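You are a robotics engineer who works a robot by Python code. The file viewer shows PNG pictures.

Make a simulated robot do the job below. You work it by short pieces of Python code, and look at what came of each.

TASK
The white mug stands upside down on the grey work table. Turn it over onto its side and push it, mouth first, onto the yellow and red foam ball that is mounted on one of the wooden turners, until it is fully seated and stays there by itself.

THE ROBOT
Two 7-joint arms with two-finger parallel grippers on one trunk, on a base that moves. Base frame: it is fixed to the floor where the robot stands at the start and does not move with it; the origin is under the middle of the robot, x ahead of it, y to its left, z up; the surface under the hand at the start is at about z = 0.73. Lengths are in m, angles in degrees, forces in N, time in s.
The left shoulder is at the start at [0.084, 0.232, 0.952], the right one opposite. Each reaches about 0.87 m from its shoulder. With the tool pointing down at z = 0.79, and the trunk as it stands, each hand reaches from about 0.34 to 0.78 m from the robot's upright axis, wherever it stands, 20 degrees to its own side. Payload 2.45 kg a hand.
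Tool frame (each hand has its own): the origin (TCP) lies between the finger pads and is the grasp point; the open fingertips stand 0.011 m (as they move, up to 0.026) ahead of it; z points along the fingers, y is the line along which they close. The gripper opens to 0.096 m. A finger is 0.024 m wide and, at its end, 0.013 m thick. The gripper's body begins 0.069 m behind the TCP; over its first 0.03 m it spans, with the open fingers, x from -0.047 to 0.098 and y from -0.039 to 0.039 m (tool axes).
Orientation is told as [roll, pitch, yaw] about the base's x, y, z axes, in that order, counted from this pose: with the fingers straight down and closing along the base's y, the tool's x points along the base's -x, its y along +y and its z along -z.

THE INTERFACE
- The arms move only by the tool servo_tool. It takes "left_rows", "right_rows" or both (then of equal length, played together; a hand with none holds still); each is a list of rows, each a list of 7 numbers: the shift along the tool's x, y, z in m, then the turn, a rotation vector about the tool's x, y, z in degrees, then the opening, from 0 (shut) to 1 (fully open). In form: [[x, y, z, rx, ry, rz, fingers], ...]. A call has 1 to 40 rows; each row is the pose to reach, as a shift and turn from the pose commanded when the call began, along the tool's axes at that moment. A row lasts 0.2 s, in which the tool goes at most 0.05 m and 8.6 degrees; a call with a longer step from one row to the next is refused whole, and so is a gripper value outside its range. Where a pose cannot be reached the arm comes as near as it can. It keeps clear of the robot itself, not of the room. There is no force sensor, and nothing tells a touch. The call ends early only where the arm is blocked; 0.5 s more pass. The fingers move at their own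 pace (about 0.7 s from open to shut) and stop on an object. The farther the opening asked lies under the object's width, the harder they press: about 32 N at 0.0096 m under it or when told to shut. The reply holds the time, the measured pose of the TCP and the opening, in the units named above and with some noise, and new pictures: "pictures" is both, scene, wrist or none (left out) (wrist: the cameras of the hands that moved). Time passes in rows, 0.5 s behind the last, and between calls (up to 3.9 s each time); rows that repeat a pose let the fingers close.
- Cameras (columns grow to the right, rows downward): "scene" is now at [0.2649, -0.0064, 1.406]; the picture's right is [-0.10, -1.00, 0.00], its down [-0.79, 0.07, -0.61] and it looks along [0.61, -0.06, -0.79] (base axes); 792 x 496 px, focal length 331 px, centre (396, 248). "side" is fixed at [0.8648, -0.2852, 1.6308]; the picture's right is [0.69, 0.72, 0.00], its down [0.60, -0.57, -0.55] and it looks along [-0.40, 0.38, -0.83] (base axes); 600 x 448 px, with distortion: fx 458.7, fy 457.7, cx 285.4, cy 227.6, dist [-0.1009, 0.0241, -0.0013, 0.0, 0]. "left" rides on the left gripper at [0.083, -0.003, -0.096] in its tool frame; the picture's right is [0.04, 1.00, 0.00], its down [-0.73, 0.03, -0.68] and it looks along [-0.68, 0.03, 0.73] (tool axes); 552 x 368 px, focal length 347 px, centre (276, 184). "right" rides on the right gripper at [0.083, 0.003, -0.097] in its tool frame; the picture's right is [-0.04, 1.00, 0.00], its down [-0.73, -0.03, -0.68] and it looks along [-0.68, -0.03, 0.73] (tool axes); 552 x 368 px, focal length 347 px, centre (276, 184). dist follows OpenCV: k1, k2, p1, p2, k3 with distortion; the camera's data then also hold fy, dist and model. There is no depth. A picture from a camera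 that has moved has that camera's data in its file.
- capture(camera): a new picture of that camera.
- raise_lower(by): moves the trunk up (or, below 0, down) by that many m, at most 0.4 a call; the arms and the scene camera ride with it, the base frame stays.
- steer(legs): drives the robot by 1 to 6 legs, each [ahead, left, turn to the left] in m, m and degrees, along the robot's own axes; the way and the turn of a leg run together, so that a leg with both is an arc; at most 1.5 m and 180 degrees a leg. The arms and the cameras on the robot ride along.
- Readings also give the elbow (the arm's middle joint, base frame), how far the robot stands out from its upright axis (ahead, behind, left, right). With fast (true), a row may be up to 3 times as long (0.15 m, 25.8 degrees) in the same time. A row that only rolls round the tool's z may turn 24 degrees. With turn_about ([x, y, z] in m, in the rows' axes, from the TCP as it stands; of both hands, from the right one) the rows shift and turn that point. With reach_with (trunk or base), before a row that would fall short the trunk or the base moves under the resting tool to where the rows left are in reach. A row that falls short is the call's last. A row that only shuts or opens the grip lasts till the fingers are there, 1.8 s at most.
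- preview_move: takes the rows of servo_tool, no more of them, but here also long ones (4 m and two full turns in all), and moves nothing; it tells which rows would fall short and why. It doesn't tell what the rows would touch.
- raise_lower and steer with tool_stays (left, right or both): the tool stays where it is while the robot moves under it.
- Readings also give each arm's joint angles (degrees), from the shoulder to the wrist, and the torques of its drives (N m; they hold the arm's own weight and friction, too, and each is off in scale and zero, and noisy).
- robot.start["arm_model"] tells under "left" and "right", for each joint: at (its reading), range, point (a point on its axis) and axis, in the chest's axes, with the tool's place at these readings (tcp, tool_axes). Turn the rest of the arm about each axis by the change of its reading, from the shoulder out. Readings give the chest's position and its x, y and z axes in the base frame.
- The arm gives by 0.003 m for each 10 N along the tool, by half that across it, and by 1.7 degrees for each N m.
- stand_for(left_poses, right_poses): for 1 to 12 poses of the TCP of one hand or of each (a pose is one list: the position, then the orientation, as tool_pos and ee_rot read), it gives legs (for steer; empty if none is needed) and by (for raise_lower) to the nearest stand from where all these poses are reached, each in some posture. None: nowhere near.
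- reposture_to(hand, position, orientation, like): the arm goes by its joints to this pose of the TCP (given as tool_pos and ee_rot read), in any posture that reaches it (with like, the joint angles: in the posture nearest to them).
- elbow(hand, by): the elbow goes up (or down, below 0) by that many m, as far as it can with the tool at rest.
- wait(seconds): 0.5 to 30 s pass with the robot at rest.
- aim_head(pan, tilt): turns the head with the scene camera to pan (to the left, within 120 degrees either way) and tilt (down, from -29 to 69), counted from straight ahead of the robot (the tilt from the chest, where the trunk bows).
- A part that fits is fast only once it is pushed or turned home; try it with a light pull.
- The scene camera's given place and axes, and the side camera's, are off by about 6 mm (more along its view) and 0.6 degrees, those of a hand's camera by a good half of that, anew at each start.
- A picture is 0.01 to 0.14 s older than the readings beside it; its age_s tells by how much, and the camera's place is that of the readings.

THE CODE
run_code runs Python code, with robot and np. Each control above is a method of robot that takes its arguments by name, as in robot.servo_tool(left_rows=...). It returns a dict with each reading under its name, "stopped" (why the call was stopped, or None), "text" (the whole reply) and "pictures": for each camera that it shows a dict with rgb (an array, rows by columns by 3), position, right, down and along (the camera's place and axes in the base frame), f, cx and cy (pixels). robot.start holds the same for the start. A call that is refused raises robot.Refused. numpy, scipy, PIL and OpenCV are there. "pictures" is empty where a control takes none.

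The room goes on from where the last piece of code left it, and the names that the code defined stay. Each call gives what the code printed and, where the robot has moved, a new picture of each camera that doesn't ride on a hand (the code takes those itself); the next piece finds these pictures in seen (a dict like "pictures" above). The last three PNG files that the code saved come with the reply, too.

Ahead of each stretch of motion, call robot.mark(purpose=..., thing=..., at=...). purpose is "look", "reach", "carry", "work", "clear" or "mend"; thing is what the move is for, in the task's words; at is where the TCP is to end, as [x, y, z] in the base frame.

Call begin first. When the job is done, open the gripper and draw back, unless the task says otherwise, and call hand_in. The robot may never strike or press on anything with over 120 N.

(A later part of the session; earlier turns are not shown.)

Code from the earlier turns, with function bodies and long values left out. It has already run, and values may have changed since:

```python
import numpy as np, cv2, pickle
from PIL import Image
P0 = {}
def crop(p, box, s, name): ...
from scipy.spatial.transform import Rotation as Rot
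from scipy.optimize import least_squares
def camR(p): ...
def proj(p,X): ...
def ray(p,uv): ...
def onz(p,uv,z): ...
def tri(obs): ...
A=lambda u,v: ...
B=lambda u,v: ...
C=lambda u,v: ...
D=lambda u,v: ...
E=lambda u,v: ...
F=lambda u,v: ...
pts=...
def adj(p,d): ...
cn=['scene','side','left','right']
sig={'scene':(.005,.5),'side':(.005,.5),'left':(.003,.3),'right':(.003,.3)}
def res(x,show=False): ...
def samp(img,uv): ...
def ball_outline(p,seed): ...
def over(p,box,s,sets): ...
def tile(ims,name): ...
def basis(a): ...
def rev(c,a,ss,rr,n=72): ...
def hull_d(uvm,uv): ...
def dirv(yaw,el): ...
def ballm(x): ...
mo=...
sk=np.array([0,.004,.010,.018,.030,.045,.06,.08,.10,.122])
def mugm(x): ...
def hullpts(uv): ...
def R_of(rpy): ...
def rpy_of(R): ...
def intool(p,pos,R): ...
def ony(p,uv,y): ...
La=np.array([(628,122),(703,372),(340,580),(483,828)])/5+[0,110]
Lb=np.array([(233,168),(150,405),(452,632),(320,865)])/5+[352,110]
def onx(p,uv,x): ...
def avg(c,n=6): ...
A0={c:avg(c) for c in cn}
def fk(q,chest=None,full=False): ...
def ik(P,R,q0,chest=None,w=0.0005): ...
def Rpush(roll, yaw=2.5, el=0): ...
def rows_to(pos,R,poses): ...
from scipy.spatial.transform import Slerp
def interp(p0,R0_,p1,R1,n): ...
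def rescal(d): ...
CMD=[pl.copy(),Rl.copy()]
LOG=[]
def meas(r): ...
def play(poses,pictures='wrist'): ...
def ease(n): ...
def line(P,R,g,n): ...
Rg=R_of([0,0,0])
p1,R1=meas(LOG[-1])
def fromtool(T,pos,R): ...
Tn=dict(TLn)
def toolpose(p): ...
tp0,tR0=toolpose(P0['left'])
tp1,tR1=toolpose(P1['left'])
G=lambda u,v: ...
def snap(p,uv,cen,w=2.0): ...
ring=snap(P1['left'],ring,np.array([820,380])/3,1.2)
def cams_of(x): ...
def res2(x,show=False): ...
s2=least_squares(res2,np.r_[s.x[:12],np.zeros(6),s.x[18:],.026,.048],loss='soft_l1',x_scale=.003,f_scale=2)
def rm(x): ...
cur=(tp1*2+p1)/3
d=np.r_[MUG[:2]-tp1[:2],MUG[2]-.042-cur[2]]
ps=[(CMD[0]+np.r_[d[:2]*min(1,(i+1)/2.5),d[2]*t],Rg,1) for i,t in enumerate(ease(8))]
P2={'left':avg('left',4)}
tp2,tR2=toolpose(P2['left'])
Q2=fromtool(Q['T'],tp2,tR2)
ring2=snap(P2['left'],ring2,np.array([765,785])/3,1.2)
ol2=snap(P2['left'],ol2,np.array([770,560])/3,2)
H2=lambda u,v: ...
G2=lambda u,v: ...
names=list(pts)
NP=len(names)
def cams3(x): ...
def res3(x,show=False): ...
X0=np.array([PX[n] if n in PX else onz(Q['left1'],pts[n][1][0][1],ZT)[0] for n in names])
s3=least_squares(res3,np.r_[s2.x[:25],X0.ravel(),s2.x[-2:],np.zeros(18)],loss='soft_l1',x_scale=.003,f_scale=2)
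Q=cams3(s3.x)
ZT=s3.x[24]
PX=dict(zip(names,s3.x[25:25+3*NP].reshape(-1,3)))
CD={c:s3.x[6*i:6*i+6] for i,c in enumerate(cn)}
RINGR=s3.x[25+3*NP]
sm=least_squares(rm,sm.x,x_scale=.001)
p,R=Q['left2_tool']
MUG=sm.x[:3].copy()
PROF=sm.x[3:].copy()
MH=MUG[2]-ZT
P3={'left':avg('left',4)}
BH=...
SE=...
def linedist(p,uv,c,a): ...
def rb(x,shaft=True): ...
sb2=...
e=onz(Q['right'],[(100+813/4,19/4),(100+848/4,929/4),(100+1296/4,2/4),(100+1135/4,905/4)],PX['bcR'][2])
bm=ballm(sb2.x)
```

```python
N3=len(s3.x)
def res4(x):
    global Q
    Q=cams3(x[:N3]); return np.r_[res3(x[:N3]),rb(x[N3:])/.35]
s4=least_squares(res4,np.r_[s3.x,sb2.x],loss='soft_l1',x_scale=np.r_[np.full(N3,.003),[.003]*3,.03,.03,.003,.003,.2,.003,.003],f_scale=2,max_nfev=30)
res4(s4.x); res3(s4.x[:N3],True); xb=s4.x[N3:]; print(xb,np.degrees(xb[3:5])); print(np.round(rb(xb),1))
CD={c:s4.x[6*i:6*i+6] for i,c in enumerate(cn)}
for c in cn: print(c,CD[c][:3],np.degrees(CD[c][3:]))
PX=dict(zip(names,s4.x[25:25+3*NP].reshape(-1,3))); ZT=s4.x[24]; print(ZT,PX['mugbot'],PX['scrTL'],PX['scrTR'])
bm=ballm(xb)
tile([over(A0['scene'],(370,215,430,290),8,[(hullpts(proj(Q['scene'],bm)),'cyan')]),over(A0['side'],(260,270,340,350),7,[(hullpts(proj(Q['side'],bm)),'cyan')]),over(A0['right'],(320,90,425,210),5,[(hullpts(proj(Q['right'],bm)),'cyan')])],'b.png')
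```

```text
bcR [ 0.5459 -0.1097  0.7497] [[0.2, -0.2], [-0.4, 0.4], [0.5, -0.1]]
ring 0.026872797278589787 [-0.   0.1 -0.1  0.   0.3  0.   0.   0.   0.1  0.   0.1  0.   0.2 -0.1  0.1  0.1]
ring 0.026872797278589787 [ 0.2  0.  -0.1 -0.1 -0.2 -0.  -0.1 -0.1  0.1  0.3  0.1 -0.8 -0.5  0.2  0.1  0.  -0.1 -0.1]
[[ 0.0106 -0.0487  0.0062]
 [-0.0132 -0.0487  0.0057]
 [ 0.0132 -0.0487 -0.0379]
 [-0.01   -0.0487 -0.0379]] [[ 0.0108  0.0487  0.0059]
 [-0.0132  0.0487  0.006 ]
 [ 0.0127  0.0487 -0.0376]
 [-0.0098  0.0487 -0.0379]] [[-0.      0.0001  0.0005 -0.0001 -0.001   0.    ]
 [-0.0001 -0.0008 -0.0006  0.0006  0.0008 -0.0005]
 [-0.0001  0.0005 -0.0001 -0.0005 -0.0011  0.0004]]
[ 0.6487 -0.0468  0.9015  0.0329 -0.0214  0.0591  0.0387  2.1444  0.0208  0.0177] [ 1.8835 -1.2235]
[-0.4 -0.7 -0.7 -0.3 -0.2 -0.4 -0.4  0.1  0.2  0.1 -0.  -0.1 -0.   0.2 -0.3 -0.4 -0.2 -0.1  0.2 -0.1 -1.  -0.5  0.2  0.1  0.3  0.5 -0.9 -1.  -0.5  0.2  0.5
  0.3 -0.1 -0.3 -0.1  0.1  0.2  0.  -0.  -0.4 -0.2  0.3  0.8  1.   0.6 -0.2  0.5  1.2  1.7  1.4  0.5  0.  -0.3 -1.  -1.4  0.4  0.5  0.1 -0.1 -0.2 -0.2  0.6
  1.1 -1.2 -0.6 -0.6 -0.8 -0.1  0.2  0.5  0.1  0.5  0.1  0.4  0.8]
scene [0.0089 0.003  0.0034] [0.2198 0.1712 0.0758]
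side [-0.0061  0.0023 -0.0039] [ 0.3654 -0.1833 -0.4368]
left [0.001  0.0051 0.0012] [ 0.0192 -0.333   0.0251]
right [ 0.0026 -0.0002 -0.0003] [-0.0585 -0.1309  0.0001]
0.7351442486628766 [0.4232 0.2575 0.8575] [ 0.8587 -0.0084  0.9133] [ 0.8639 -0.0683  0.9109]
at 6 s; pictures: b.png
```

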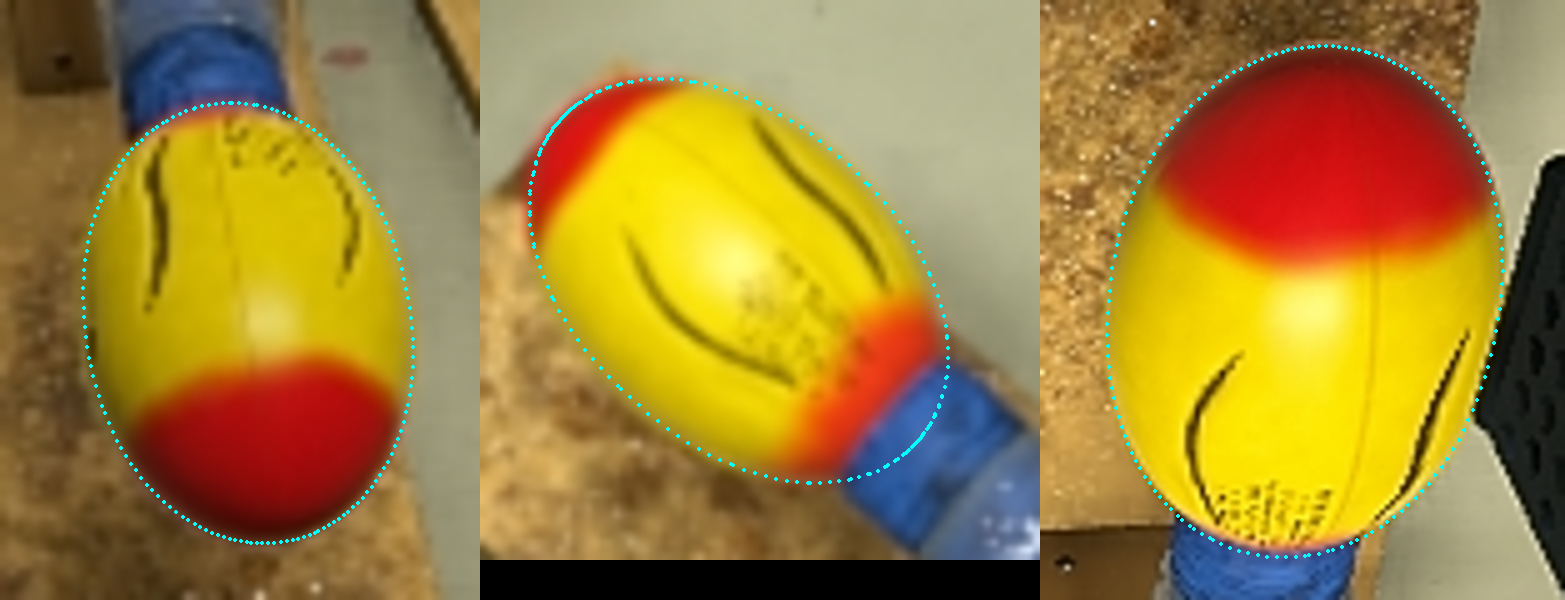

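```python
from scipy.interpolate import PchipInterpolator
BC=xb[:3].copy(); AX=dirv(np.radians(2.5),np.radians(-.3)); Rp=Rpush(90,2.5,-.3)
OFF=np.array([-.0015,-.0015,.0015])  # true minus commanded
pre=BC-AX*(.059+.025+.082)
def bez(ctrl,t):
    c=np.array(ctrl,float)
    while len(c)>1: c=c[:-1]*(1-t)+c[1:]*t
    return c[0]
def trap(n,a=.25):
    t=(np.arange(n)+.5)/n; v=np.minimum(1,np.minimum(t/a,(1-t)/a)); v=np.sin(v*np.pi/2); return np.cumsum(v)/v.sum()
n=26
p0=CMD[0].copy(); pe=pre-OFF
ctrl=[p0,p0+[0,0,.10],p0+[.02,-.03,.16],[.46,.04,.93],pe-AX*.035,pe]
sl=Slerp([0,1],Rot.from_matrix([CMD[1],Rp]))
tr=np.r_[np.zeros(3),trap(21,.28),np.ones(2)]
carry=[(bez(ctrl,t),sl(min(1,u)).as_matrix(),.75) for t,u in zip(trap(n,.3),tr)]
ss=np.linspace(0,MH,14); mugT=rev(np.array([0,0,-.040]),[0,0,1],ss,PchipInterpolator(sk/sk[-1]*MH,PROF)(ss),24)
hd=np.array([-.736,-.677,0]); mugT=np.r_[mugT,[hd*.088+[0,0,z] for z in (-.01,.02,.05)],[hd*.06+[0,0,.07]]]
handT=np.array([[x,y,z] for x in(-.05,.115) for y in(-.04,.04) for z in(-.069,-.13)]+[[0,.075,-.04],[0,-.075,-.04]])
q=np.array(LOG[-1]['left_joint angles']); prev=(CMD[0],CMD[1])
for P,R,g in carry:
    W=P+np.r_[mugT,handT]@R.T; q,e=ik(P,R,q); J=fk(q,full=True)[2]
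    print(P.round(3),'step %.3f %.1f'%(np.linalg.norm(P-prev[0]),np.degrees(Rot.from_matrix(R@prev[1].T).magnitude())),'minz %.3f cup %.3f ball %.3f rhand %.3f'%(W[:,2].min(),np.linalg.norm(W-[.433,.058,.768],axis=1).min(),np.linalg.norm(W[:,None]-bm[None,::7],axis=2).min(),np.linalg.norm(W-[.5,-.075,1.08],axis=1).min()),q.round(),J[3].round(2),J[5].round(2)); prev=(P,R)
print(robot.preview_move(left_rows=rows_to(CMD[0],CMD[1],carry+[(pe+AX*.145,Rp,.75)]))['text'])
```

```text
[0.424 0.26  0.817] step 0.002 0.0 minz 0.734 cup 0.153 ball 0.259 rhand 0.325 [ 144.   61. -118.  127.  -74.   83. -119.] [0.24 0.52 1.05] [0.42 0.26 1.02]
[0.424 0.26  0.824] step 0.007 0.0 minz 0.742 cup 0.153 ball 0.257 rhand 0.322 [ 145.   61. -118.  127.  -73.   84. -119.] [0.24 0.52 1.05] [0.42 0.26 1.03]
[0.424 0.259 0.835] step 0.011 0.0 minz 0.753 cup 0.153 ball 0.254 rhand 0.317 [ 146.   61. -117.  126.  -72.   85. -120.] [0.24 0.52 1.06] [0.42 0.26 1.04]
[0.425 0.258 0.849] step 0.014 0.9 minz 0.766 cup 0.154 ball 0.250 rhand 0.309 [ 147.   60. -116.  126.  -71.   87. -120.] [0.24 0.52 1.06] [0.42 0.26 1.06]
[0.426 0.254 0.865] step 0.016 2.8 minz 0.781 cup 0.155 ball 0.244 rhand 0.297 [ 149.   59. -115.  126.  -70.   88. -120.] [0.24 0.51 1.07] [0.42 0.25 1.07]
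[0.428 0.248 0.881] step 0.017 4.4 minz 0.795 cup 0.156 ball 0.236 rhand 0.280 [ 151.   57. -114.  126.  -71.   90. -120.] [0.25 0.5  1.09] [0.41 0.23 1.09]
[0.43  0.239 0.896] step 0.018 5.7 minz 0.807 cup 0.155 ball 0.225 rhand 0.261 [ 152.   54. -113.  127.  -72.   91. -121.] [0.25 0.49 1.1 ] [0.4  0.21 1.1 ]
[0.433 0.226 0.908] step 0.018 6.6 minz 0.818 cup 0.153 ball 0.213 rhand 0.239 [ 154.   50. -112.  128.  -74.   91. -120.] [0.26 0.48 1.12] [0.39 0.19 1.11]
[0.436 0.211 0.918] step 0.019 7.0 minz 0.827 cup 0.149 ball 0.200 rhand 0.217 [ 155.   46. -111.  130.  -77.   92. -120.] [0.27 0.46 1.13] [0.37 0.16 1.11]
[0.439 0.192 0.925] step 0.020 7.1 minz 0.834 cup 0.141 ball 0.183 rhand 0.197 [ 156.   42. -110.  131.  -80.   92. -119.] [0.28 0.44 1.15] [0.36 0.13 1.11]
[0.442 0.171 0.93 ] step 0.022 7.1 minz 0.839 cup 0.133 ball 0.166 rhand 0.179 [ 156.   36. -109.  132.  -83.   92. -117.] [0.29 0.41 1.16] [0.35 0.11 1.1 ]
[0.445 0.148 0.932] step 0.023 7.1 minz 0.843 cup 0.123 ball 0.147 rhand 0.166 [ 156.   31. -109.  132.  -86.   93. -116.] [0.3  0.38 1.18] [0.33 0.08 1.09]
[0.447 0.123 0.932] step 0.025 7.1 minz 0.846 cup 0.113 ball 0.128 rhand 0.158 [ 157.   25. -109.  132.  -90.   93. -114.] [0.31 0.35 1.19] [0.32 0.05 1.08]
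[0.45  0.098 0.931] step 0.026 7.1 minz 0.848 cup 0.106 ball 0.111 rhand 0.152 [ 157.   18. -109.  132.  -94.   94. -113.] [0.31 0.31 1.2 ] [0.31 0.02 1.06]
[0.452 0.072 0.928] step 0.026 7.1 minz 0.849 cup 0.102 ball 0.097 rhand 0.140 [ 156.   12. -110.  132.  -97.   95. -112.] [0.32 0.28 1.2 ] [0.3  0.   1.04]
[0.455 0.047 0.924] step 0.025 7.1 minz 0.850 cup 0.101 ball 0.088 rhand 0.126 [ 156.    6. -111.  131. -101.   96. -111.] [0.32 0.24 1.2 ] [ 0.29 -0.02  1.02]
[0.457 0.024 0.92 ] step 0.024 7.1 minz 0.851 cup 0.104 ball 0.067 rhand 0.121 [ 156.    0. -112.  130. -105.   97. -111.] [0.32 0.21 1.2 ] [ 0.28 -0.04  1.  ]
[0.459 0.003 0.916] step 0.022 7.1 minz 0.852 cup 0.108 ball 0.050 rhand 0.125 [ 156.   -5. -114.  129. -110.   98. -112.] [0.32 0.18 1.2 ] [ 0.27 -0.05  0.98]
[ 0.462 -0.016  0.911] step 0.019 7.0 minz 0.849 cup 0.115 ball 0.040 rhand 0.127 [ 157.  -10. -116.  128. -114.   99. -112.] [0.32 0.15 1.19] [ 0.27 -0.06  0.96]
[ 0.466 -0.031  0.907] step 0.016 6.6 minz 0.840 cup 0.114 ball 0.036 rhand 0.123 [ 157.  -13. -119.  127. -118.  100. -113.] [0.31 0.13 1.19] [ 0.26 -0.07  0.94]
[ 0.469 -0.041  0.904] step 0.012 5.7 minz 0.834 cup 0.107 ball 0.037 rhand 0.122 [ 157.  -17. -121.  127. -122.  100. -113.] [0.31 0.11 1.19] [ 0.27 -0.07  0.92]
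[ 0.474 -0.048  0.902] step 0.008 4.4 minz 0.829 cup 0.101 ball 0.039 rhand 0.122 [ 157.  -19. -123.  127. -125.  100. -114.] [0.3  0.1  1.18] [ 0.27 -0.06  0.91]
[ 0.478 -0.051  0.901] step 0.005 2.8 minz 0.827 cup 0.098 ball 0.040 rhand 0.122 [ 158.  -20. -125.  127. -128.  100. -114.] [0.3  0.09 1.18] [ 0.27 -0.06  0.9 ]
[ 0.481 -0.052  0.901] step 0.004 0.9 minz 0.826 cup 0.097 ball 0.038 rhand 0.121 [ 158.  -20. -126.  126. -129.   99. -114.] [0.3  0.09 1.18] [ 0.27 -0.06  0.9 ]
[ 0.484 -0.053  0.901] step 0.002 0.0 minz 0.826 cup 0.096 ball 0.036 rhand 0.120 [ 158.  -20. -126.  126. -129.   99. -114.] [0.3  0.09 1.18] [ 0.28 -0.06  0.9 ]
[ 0.484 -0.053  0.901] step 0.001 0.0 minz 0.826 cup 0.096 ball 0.036 rhand 0.120 [ 158.  -20. -126.  126. -129.   99. -115.] [0.3  0.09 1.18] [ 0.28 -0.06  0.9 ]
every row is in reach
at 6 s; pictures: scene, side
```

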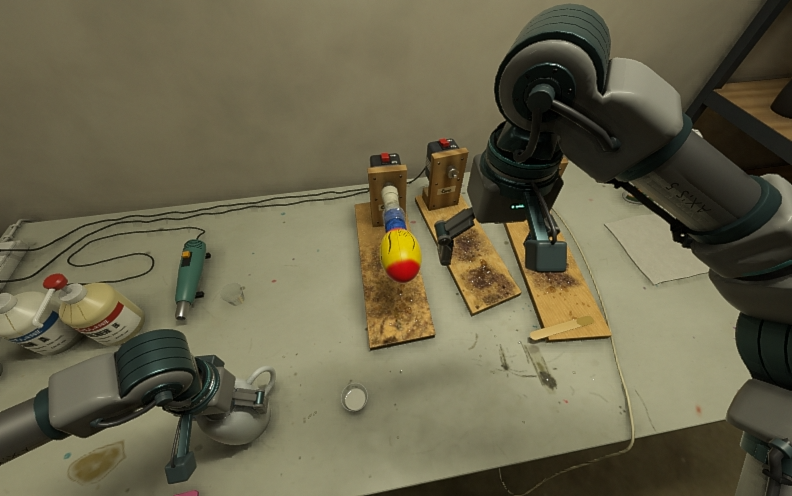

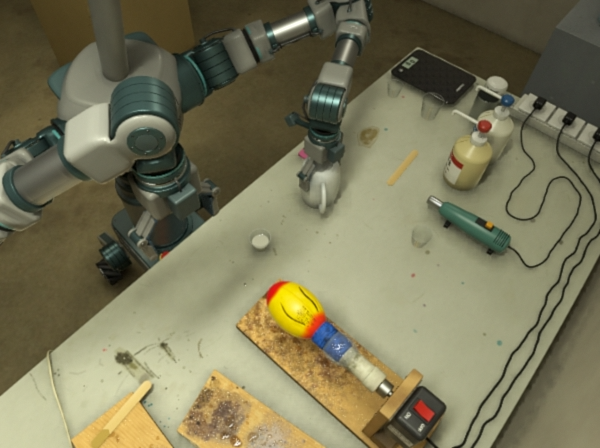

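```python
robot.mark(purpose='carry',thing='white mug',at=[float(v) for v in pre])
r=play(carry)
P4={c:avg(c,5) for c in cn}
tile([over(P4['scene'],(340,200,470,400),5,[]),over(P4['side'],(170,170,350,350),5,[])],'a.png')
tile([over(P4['left'],(0,0,552,368),2,[]),over(P4['right'],(280,0,500,368),2,[])],'b.png')
```

```text
stopped None pos [ 0.4824 -0.0528  0.9029] rpy [89.7, 0.0, -87.6] err mm [-2.  -0.2  2.1] deg [ 0.   0.  -0.1] grip 0.0718
 q [154.5, -16.6, -123.2, 127.0, -131.1, 103.5, -118.1] tau [12.49, 8.05, 3.75, -3.05, -0.76, 0.77, 0.0] elbow [0.3188, 0.1101, 1.1713] chest [0.0715, -0.001, 0.9555]
at 12 s; pictures: scene, side, a.png, b.png
```

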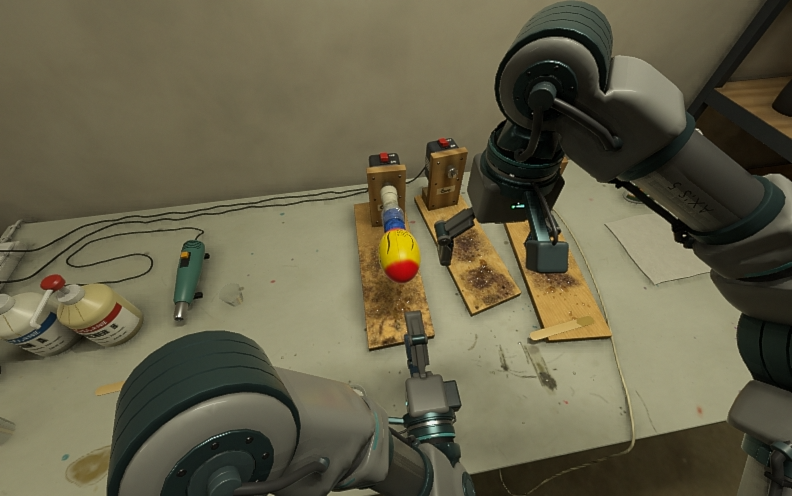

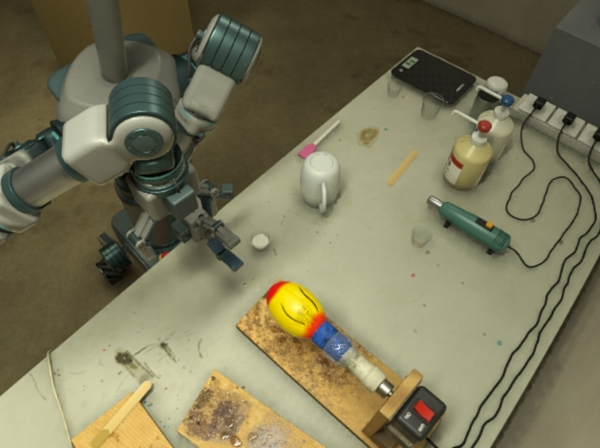

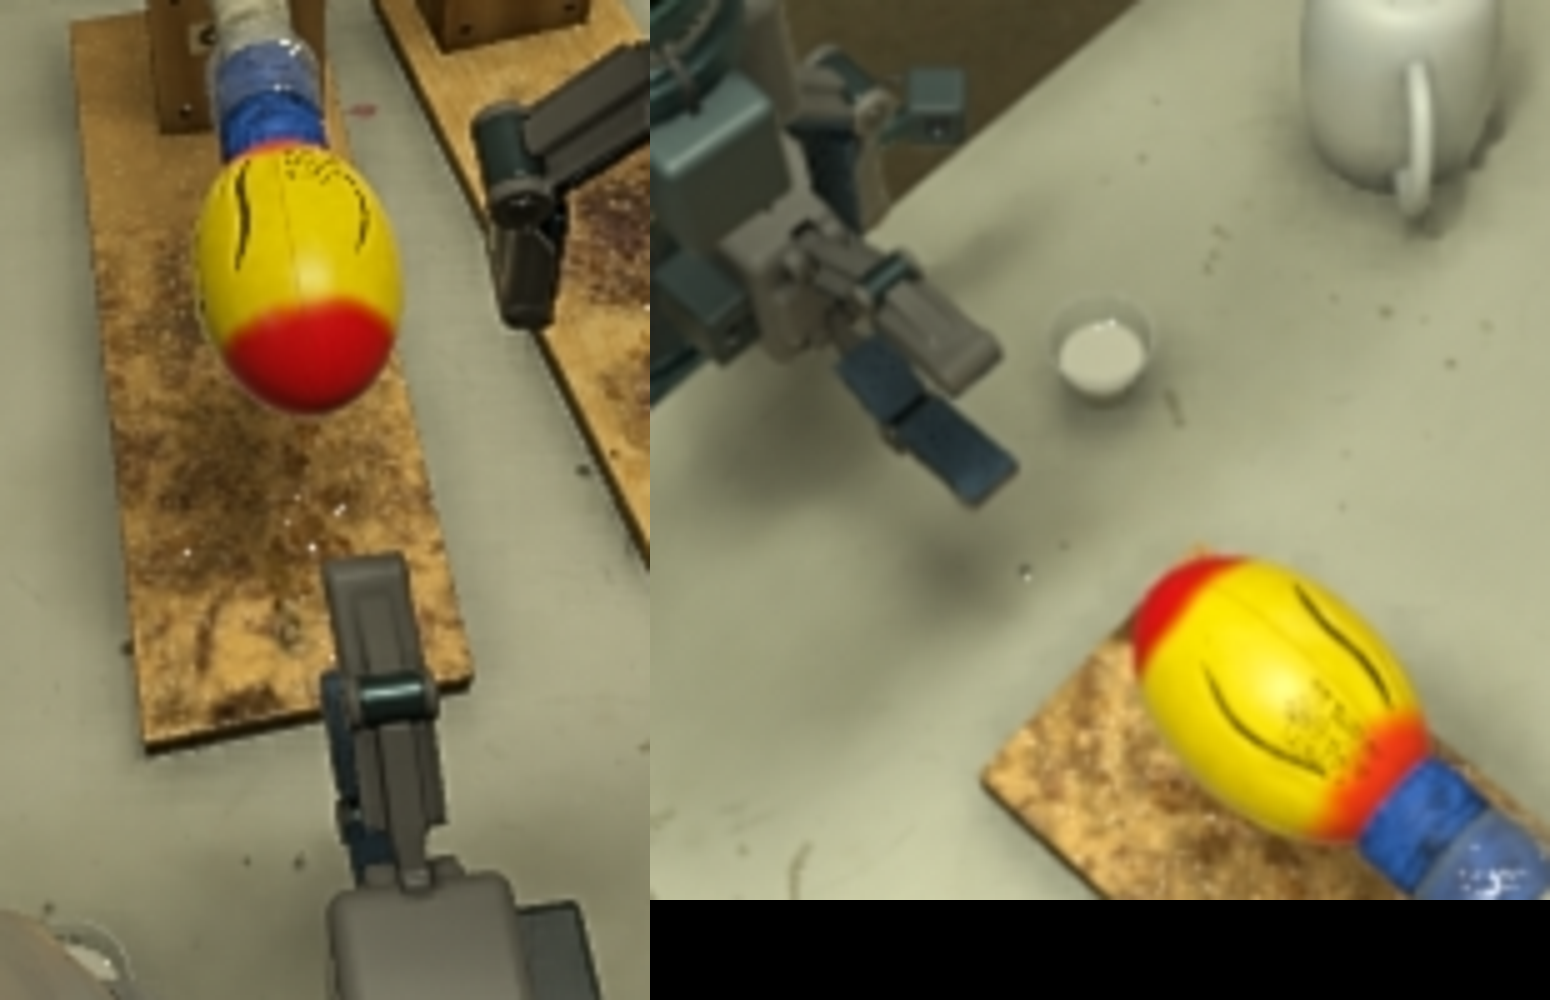

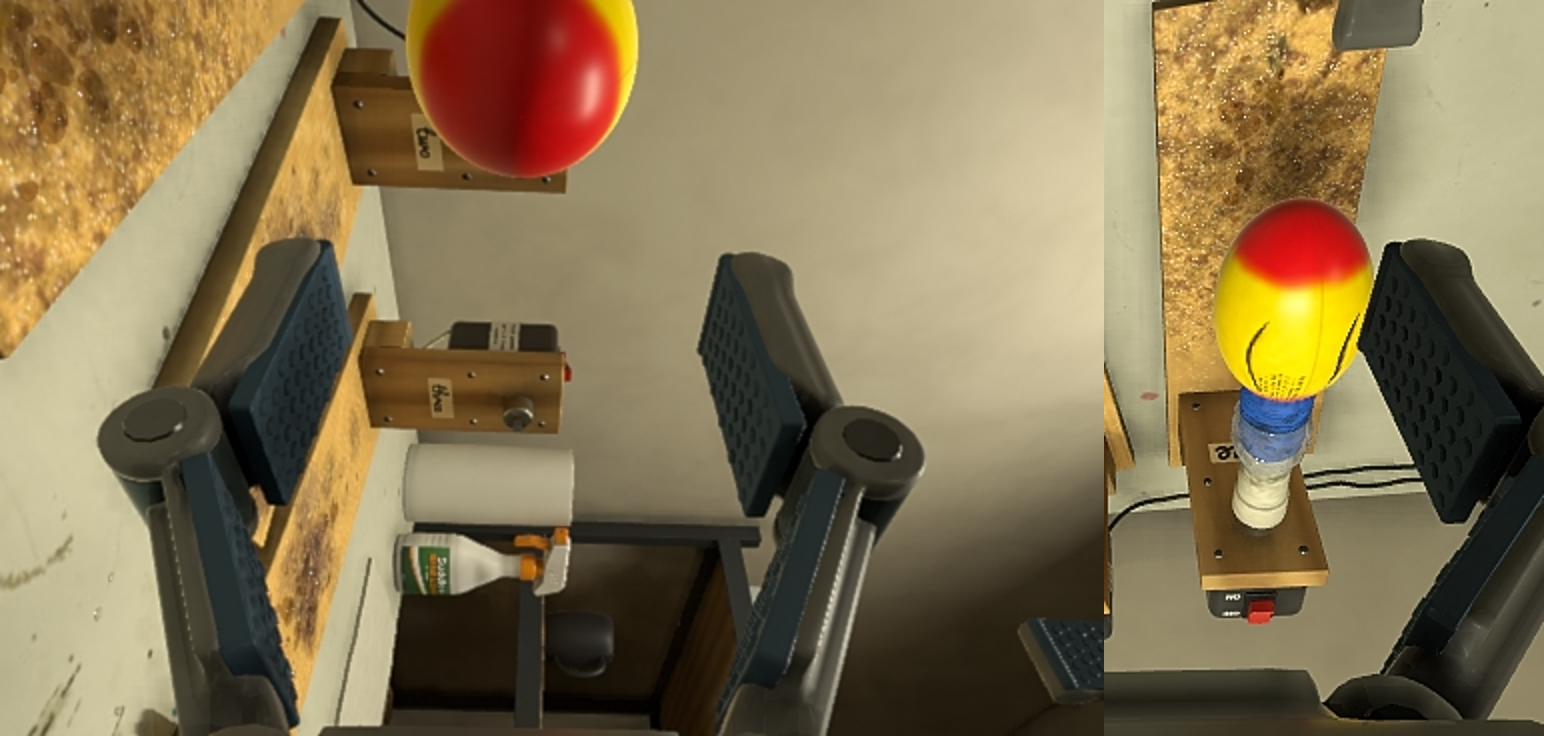

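```python
tile([over(A0['side'],(285,140,355,225),10,[(mo['side'],'cyan')]),over(P4['side'],(285,140,355,225),10,[(mo['side'],'cyan')])],'a.png')
tile([over(P2['left'],(60,100,200,300),5,[]),over(P3['left'],(60,100,200,300),5,[])],'b.png')
tile([over(P2['left'],(350,100,490,300),5,[]),over(P3['left'],(350,100,490,300),5,[])],'c.png')
for r in LOG[-2:]: print(r['text'])
```

```text
clock: 5.9
left_tool_pos: [0.4213, 0.2582, 0.8147]
left_ee_rot: [-0.3, 0.0, 0.0]
left_grip_width: 0.093
left_joint angles: [144.8, 61.9, -118.0, 128.8, -74.2, 83.5, -118.1]
left_joint torques: [11.71, -4.46, 7.31, -2.63, 0.0, -0.09, -0.08]
left_elbow: [0.239, 0.5215, 1.049]
right_tool_pos: [0.5028, -0.1377, 1.0902]
right_ee_rot: [-0.1, 0.1, 0.0]
right_grip_width: 0.0962
right_joint angles: [146.5, 28.0, -87.2, 79.2, -58.4, 115.2, -120.7]
right_joint torques: [15.71, -0.86, 9.1, -3.17, 0.2, -0.23, -0.03]
right_elbow: [0.3316, -0.3669, 1.153]
left joints allow a turn about the tool's z of: [50.0, -290.0]
trunk travel left (down, up): [-0.125, 0.442]
robot x, y, heading: [0.0017, -0.0007, 0.0]
stands out: [0.555, 0.304, 0.597, 0.436]
chest position: [0.0689, 0.0007, 0.9579]
chest axes: [[0.9489, -0.0003, -0.3155], [0.0, 1.0, -0.0009], [0.3155, 0.0009, 0.9489]]
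head pan, tilt: [-5.4, 51.7]
clock: 12.0
left_tool_pos: [0.4824, -0.0528, 0.9029]
left_ee_rot: [89.7, 0.0, -87.6]
left_grip_width: 0.0718
left_joint angles: [154.5, -16.6, -123.2, 127.0, -131.1, 103.5, -118.1]
left_joint torques: [12.49, 8.05, 3.75, -3.05, -0.76, 0.77, 0.0]
left_elbow: [0.3188, 0.1101, 1.1713]
right_tool_pos: [0.5033, -0.141, 1.0902]
right_ee_rot: [0.0, 0.1, 0.0]
right_grip_width: 0.0962
right_joint angles: [146.9, 27.8, -87.1, 79.0, -58.3, 115.4, -120.7]
right_joint torques: [15.89, 0.04, 9.09, -3.16, 0.2, -0.2, -0.01]
right_elbow: [0.3315, -0.3682, 1.1518]
left joints allow a turn about the tool's z of: [60.0, -300.0]
trunk travel left (down, up): [-0.125, 0.442]
robot x, y, heading: [0.0017, -0.0007, 0.0]
stands out: [0.555, 0.304, 0.3, 0.438]
chest position: [0.0715, -0.001, 0.9555]
chest axes: [[0.9479, 0.0005, -0.3186], [0.0, 1.0, 0.0017], [0.3186, -0.0016, 0.9479]]
head pan, tilt: [-5.4, 51.7]
at 12 s; pictures: a.png, b.png, c.png
```

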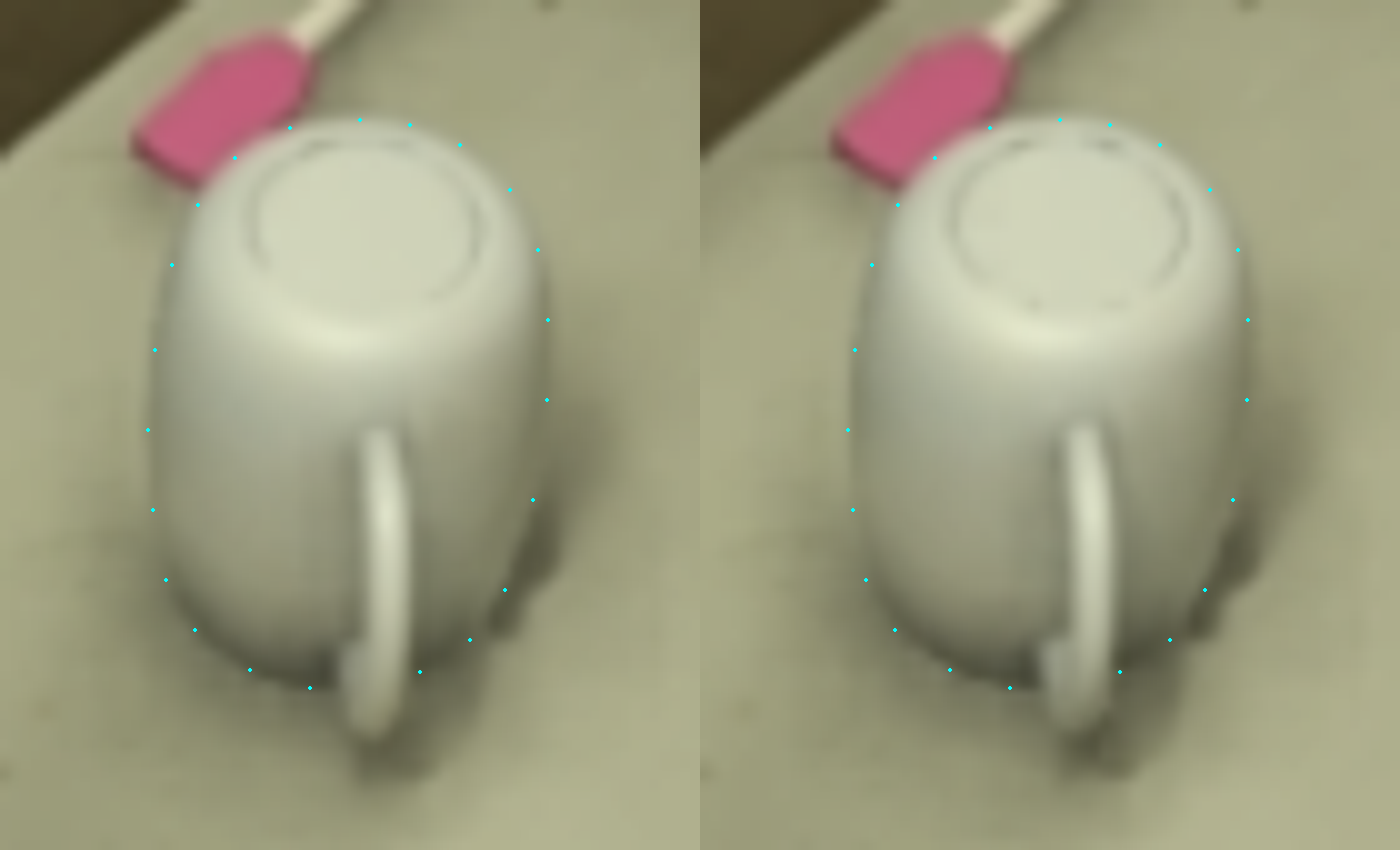

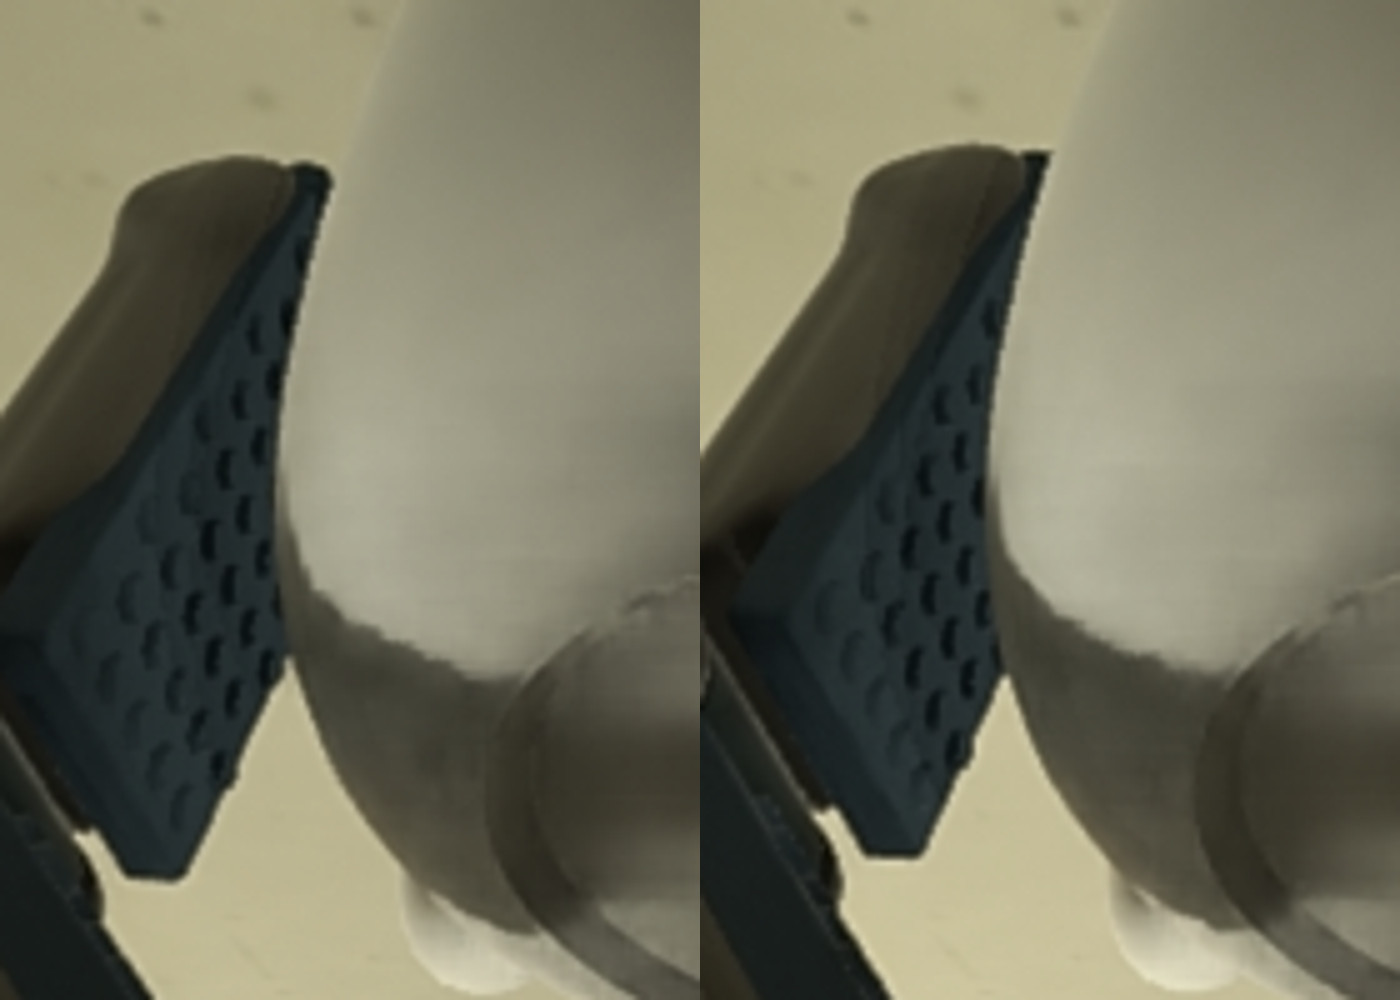

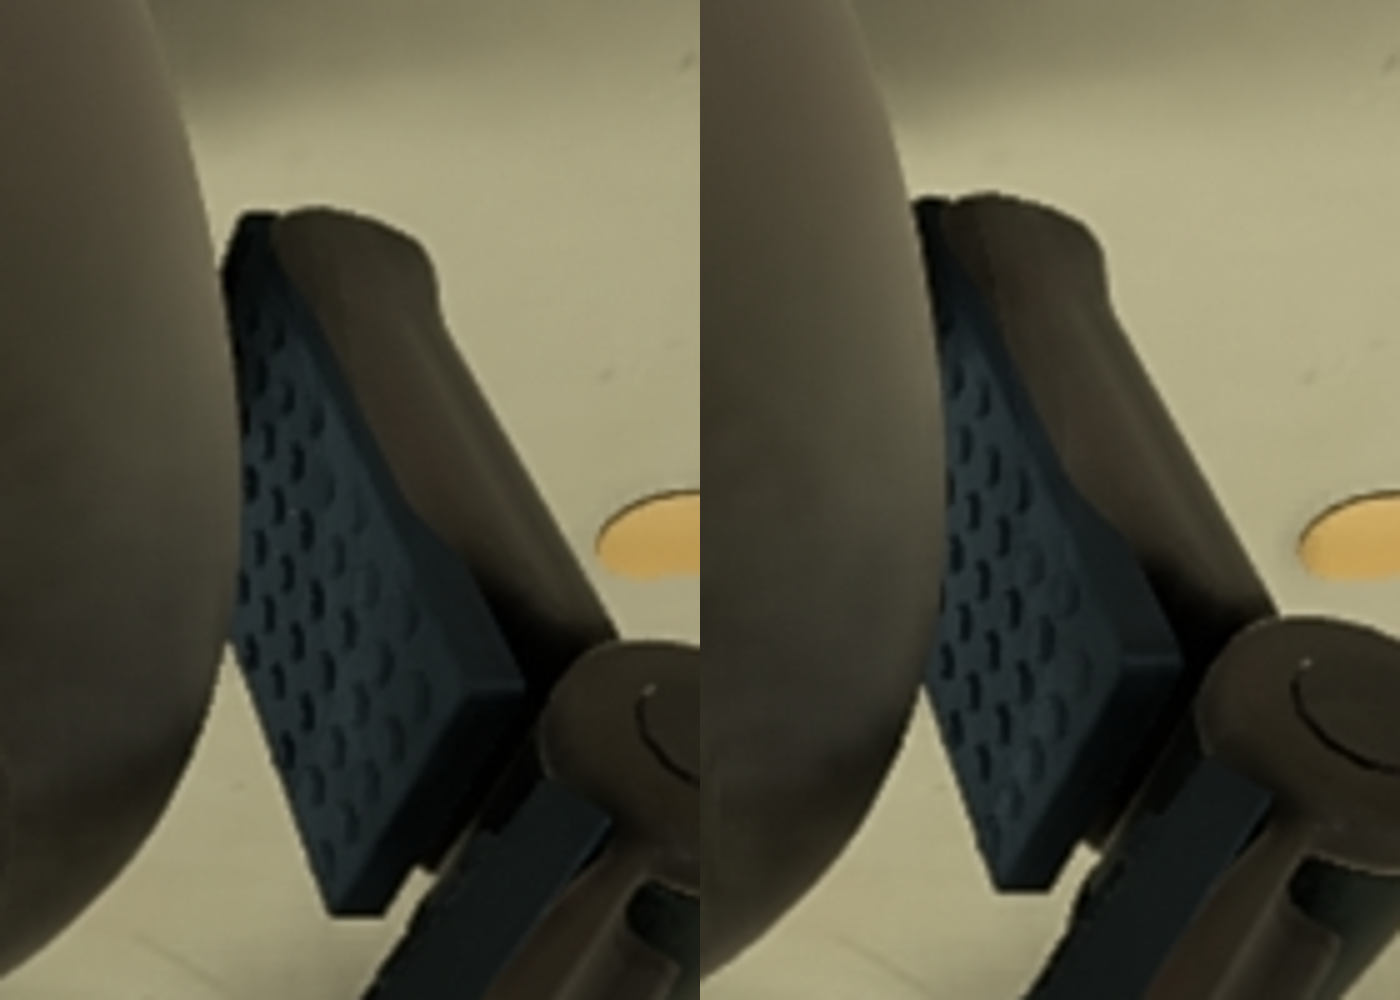

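```python
T=Q['T']
print('links',onx(T,np.array([(258,678),(515,1098)])/5+[0,110],.011),onx(T,np.array([(537,730),(260,1110)])/5+[352,110],.011))
print([r['clock'] for r in LOG])
tp4,tR4=toolpose(P4['left']); print(tp4,rpy_of(tR4),meas(LOG[-1])[0],CMD[0])
Q4=fromtool(T,tp4,tR4)
b4=np.array([(409,8),(407,45),(413,85),(430,125),(460,158),(495,174),(530,178),(565,168),(600,140),(624,100),(636,60),(637,25),(633,4)])/2
b4=snap(P4['left'],b4,np.array([522,40])/2,1.5)
def rr_(d):
    x=xb.copy(); x[:3]+=d; return np.r_[hull_d(proj(Q4,ballm(x)),b4)/.4,d/[.002,.004,.004]]
s5=least_squares(rr_,np.zeros(3),x_scale=.001); print('ball shift by hand view',s5.x,np.round(s5.fun,1))
print('ball in tool',tR4.T@(xb[:3]+s5.x-tp4))
tile([over(P4['left'],(180,0,340,110),8,[(hullpts(proj(Q4,ballm(xb))),'cyan'),(b4,'blue')])],'a.png')
GR=carry[0][0].copy(); GR=p0.copy(); print('first grasp command',GR)
pe_=CMD[0].copy(); end=GR+[0,0,.026]
ctrl=[pe_,pe_-AX*.02+[0,.01,.02],[.455,.08,.96],GR+[0,0,.18],GR+[0,0,.10],end]
sl=Slerp([0,1],Rot.from_matrix([CMD[1],Rg])); n=25
tr=np.r_[trap(19,.2),np.ones(6)]
back=[(bez(ctrl,t),sl(min(1,u)).as_matrix(),min(1,.75+.05*(i+1))) for i,(t,u) in enumerate(zip(trap(n,.28),tr))]
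mugW=np.r_[mugm(sm.x)[::3],[MUG+[.065,-.06,-z] for z in (.03,.05,.08)]]
fing=np.array([[x,y,z] for x in(-.012,0,.012) for y in(-.061,-.048,.048,.061) for z in(.011,-.01,-.04)])
prev=(CMD[0],CMD[1])
for P,R,g in back:
    W=P+np.r_[fing,handT]@R.T
    print(P.round(3),'step %.3f %.1f'%(np.linalg.norm(P-prev[0]),np.degrees(Rot.from_matrix(R@prev[1].T).magnitude())),'mug %.3f rhand %.3f'%(np.linalg.norm(W[:,None]-mugW[None],axis=2).min(),np.linalg.norm(W-[.5,-.075,1.08],axis=1).min())); prev=(P,R)
print(robot.preview_move(left_rows=rows_to(CMD[0],CMD[1],back+[(GR-[0,0,.02],Rg,1)]))['text'])
```

```text
links [[ 0.011  -0.0516 -0.0425]
 [ 0.011  -0.0313 -0.0633]] [[ 0.011   0.0521 -0.0424]
 [ 0.011   0.0323 -0.0625]]
[3.1, 5.1, 5.9, 12.0]
[ 0.4844 -0.0538  0.9035] [ 89.9463  -0.2512 -87.5771] [ 0.4824 -0.0528  0.9029] [ 0.4844 -0.0526  0.9008]
ball shift by hand view [-0.0083  0.0002 -0.0036] [-1.3  1.9  1.7 -2.1  0.7  0.8  0.8  0.8 -3.  -0.2  1.6  0.8  0.7 -4.1  0.1 -0.9]
ball in tool [ 0.0007 -0.0055  0.1562]
first grasp command [0.4241 0.2598 0.8141]
[ 0.484 -0.052  0.901] step 0.001 1.5 mug 0.158 rhand 0.118
[ 0.482 -0.051  0.903] step 0.003 4.2 mug 0.163 rhand 0.115
[ 0.48  -0.048  0.906] step 0.005 6.2 mug 0.170 rhand 0.112
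[ 0.477 -0.041  0.91 ] step 0.009 7.2 mug 0.177 rhand 0.109
[ 0.473 -0.03   0.916] step 0.013 7.3 mug 0.181 rhand 0.111
[ 0.469 -0.014  0.922] step 0.018 7.3 mug 0.179 rhand 0.103
[0.465 0.007 0.929] step 0.022 7.3 mug 0.174 rhand 0.097
[0.46  0.03  0.936] step 0.024 7.3 mug 0.169 rhand 0.102
[0.456 0.055 0.942] step 0.026 7.3 mug 0.165 rhand 0.116
[0.452 0.081 0.946] step 0.027 7.3 mug 0.152 rhand 0.128
[0.448 0.108 0.95 ] step 0.027 7.3 mug 0.134 rhand 0.130
[0.444 0.134 0.952] step 0.026 7.3 mug 0.118 rhand 0.143
[0.44  0.159 0.951] step 0.025 7.3 mug 0.105 rhand 0.163
[0.437 0.181 0.949] step 0.023 7.3 mug 0.095 rhand 0.186
[0.433 0.202 0.944] step 0.021 7.3 mug 0.087 rhand 0.212
[0.431 0.219 0.937] step 0.019 7.2 mug 0.076 rhand 0.237
[0.428 0.234 0.927] step 0.017 6.2 mug 0.063 rhand 0.261
[0.427 0.244 0.915] step 0.016 4.2 mug 0.050 rhand 0.280
[0.425 0.252 0.901] step 0.016 1.5 mug 0.038 rhand 0.292
[0.425 0.257 0.886] step 0.016 0.0 mug 0.026 rhand 0.300
[0.424 0.259 0.871] step 0.015 0.0 mug 0.014 rhand 0.305
[0.424 0.26  0.858] step 0.013 0.0 mug 0.008 rhand 0.310
[0.424 0.26  0.848] step 0.010 0.0 mug 0.006 rhand 0.313
[0.424 0.26  0.842] step 0.006 0.0 mug 0.006 rhand 0.315
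[0.424 0.26  0.84 ] step 0.002 0.0 mug 0.006 rhand 0.316
every row is in reach
at 12 s; pictures: scene, side, a.png
```

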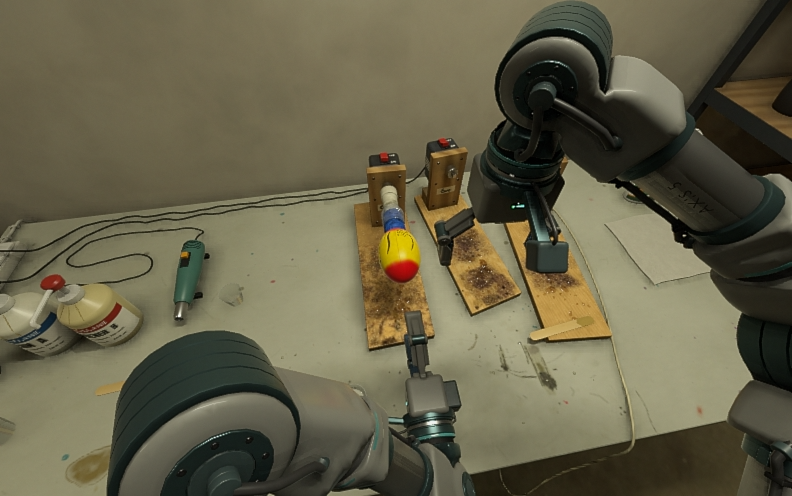

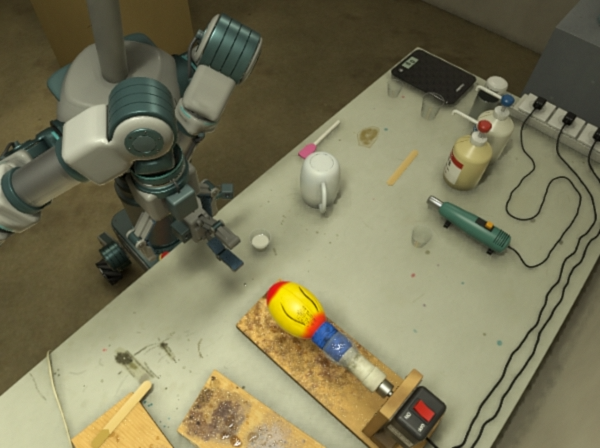

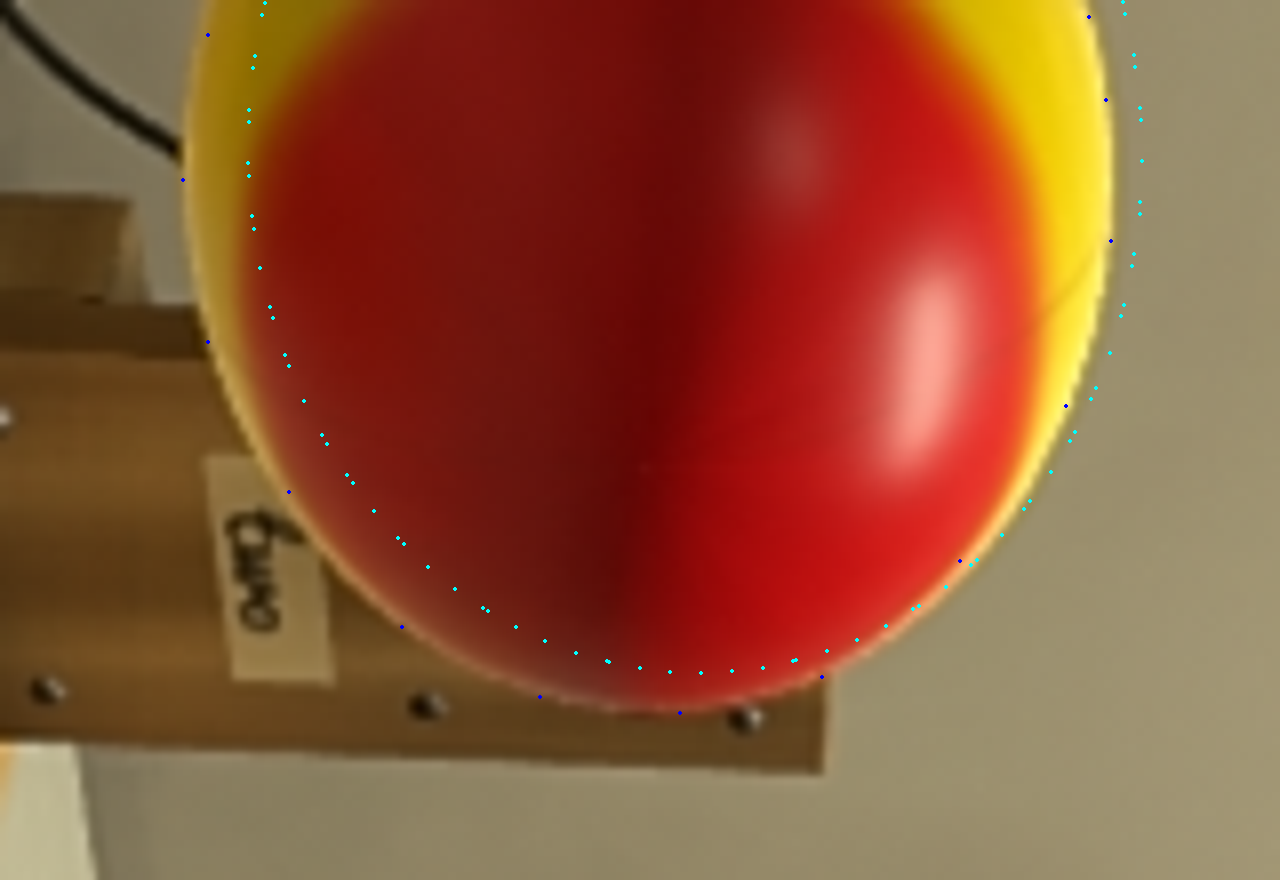

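```python
CMD4=(CMD[0].copy(),CMD[1].copy())
robot.mark(purpose='mend',thing='white mug',at=[.423,.258,.799])
r=play(back)
P5={'left':avg('left',5)}
tp5,tR5=toolpose(P5['left']); print(tp5,rpy_of(tR5))
from scipy.interpolate import PchipInterpolator as PI
ss=np.r_[np.linspace(0,.02,15),np.linspace(.023,MH,30)]; rrp=PI(sk/sk[-1]*MH,np.r_[.029,PROF[1:]])(ss)
def mug_tool(y): return rev(y[:3],[y[3],y[4],1],ss,rrp,120)
def ring_tool(y): return rev(y[:3],[y[3],y[4],1],np.array([0.]),np.array([RINGR]),180)
y0=np.r_[tR5.T@(PX['mugbot']-tp5),0,0]; print(y0)
tile([over(P5['left'],(0,0,552,368),3,[(hullpts(proj(T,mug_tool(y0))),'cyan'),(proj(T,ring_tool(y0))[::4],'red')])],'a.png')
```

```text
stopped None pos [0.4215 0.2584 0.8414] rpy [-0.3, -0.2, 0.2] err mm [-2.6 -1.4  1.3] deg [-0.3 -0.2  0.2] grip 0.096
 q [134.2, 63.6, -101.0, 127.4, -73.5, 92.7, -116.8] tau [12.49, -3.66, 8.04, -2.15, -0.04, -0.32, 0.07] elbow [0.2468, 0.5258, 1.0254] chest [0.0691, 0.002, 0.9568]
[0.4227 0.2581 0.8433] [-0.0952  0.0813  0.2123]
[-0.0005 -0.0006 -0.0142  0.      0.    ]
at 18 s; pictures: scene, side, a.png
```

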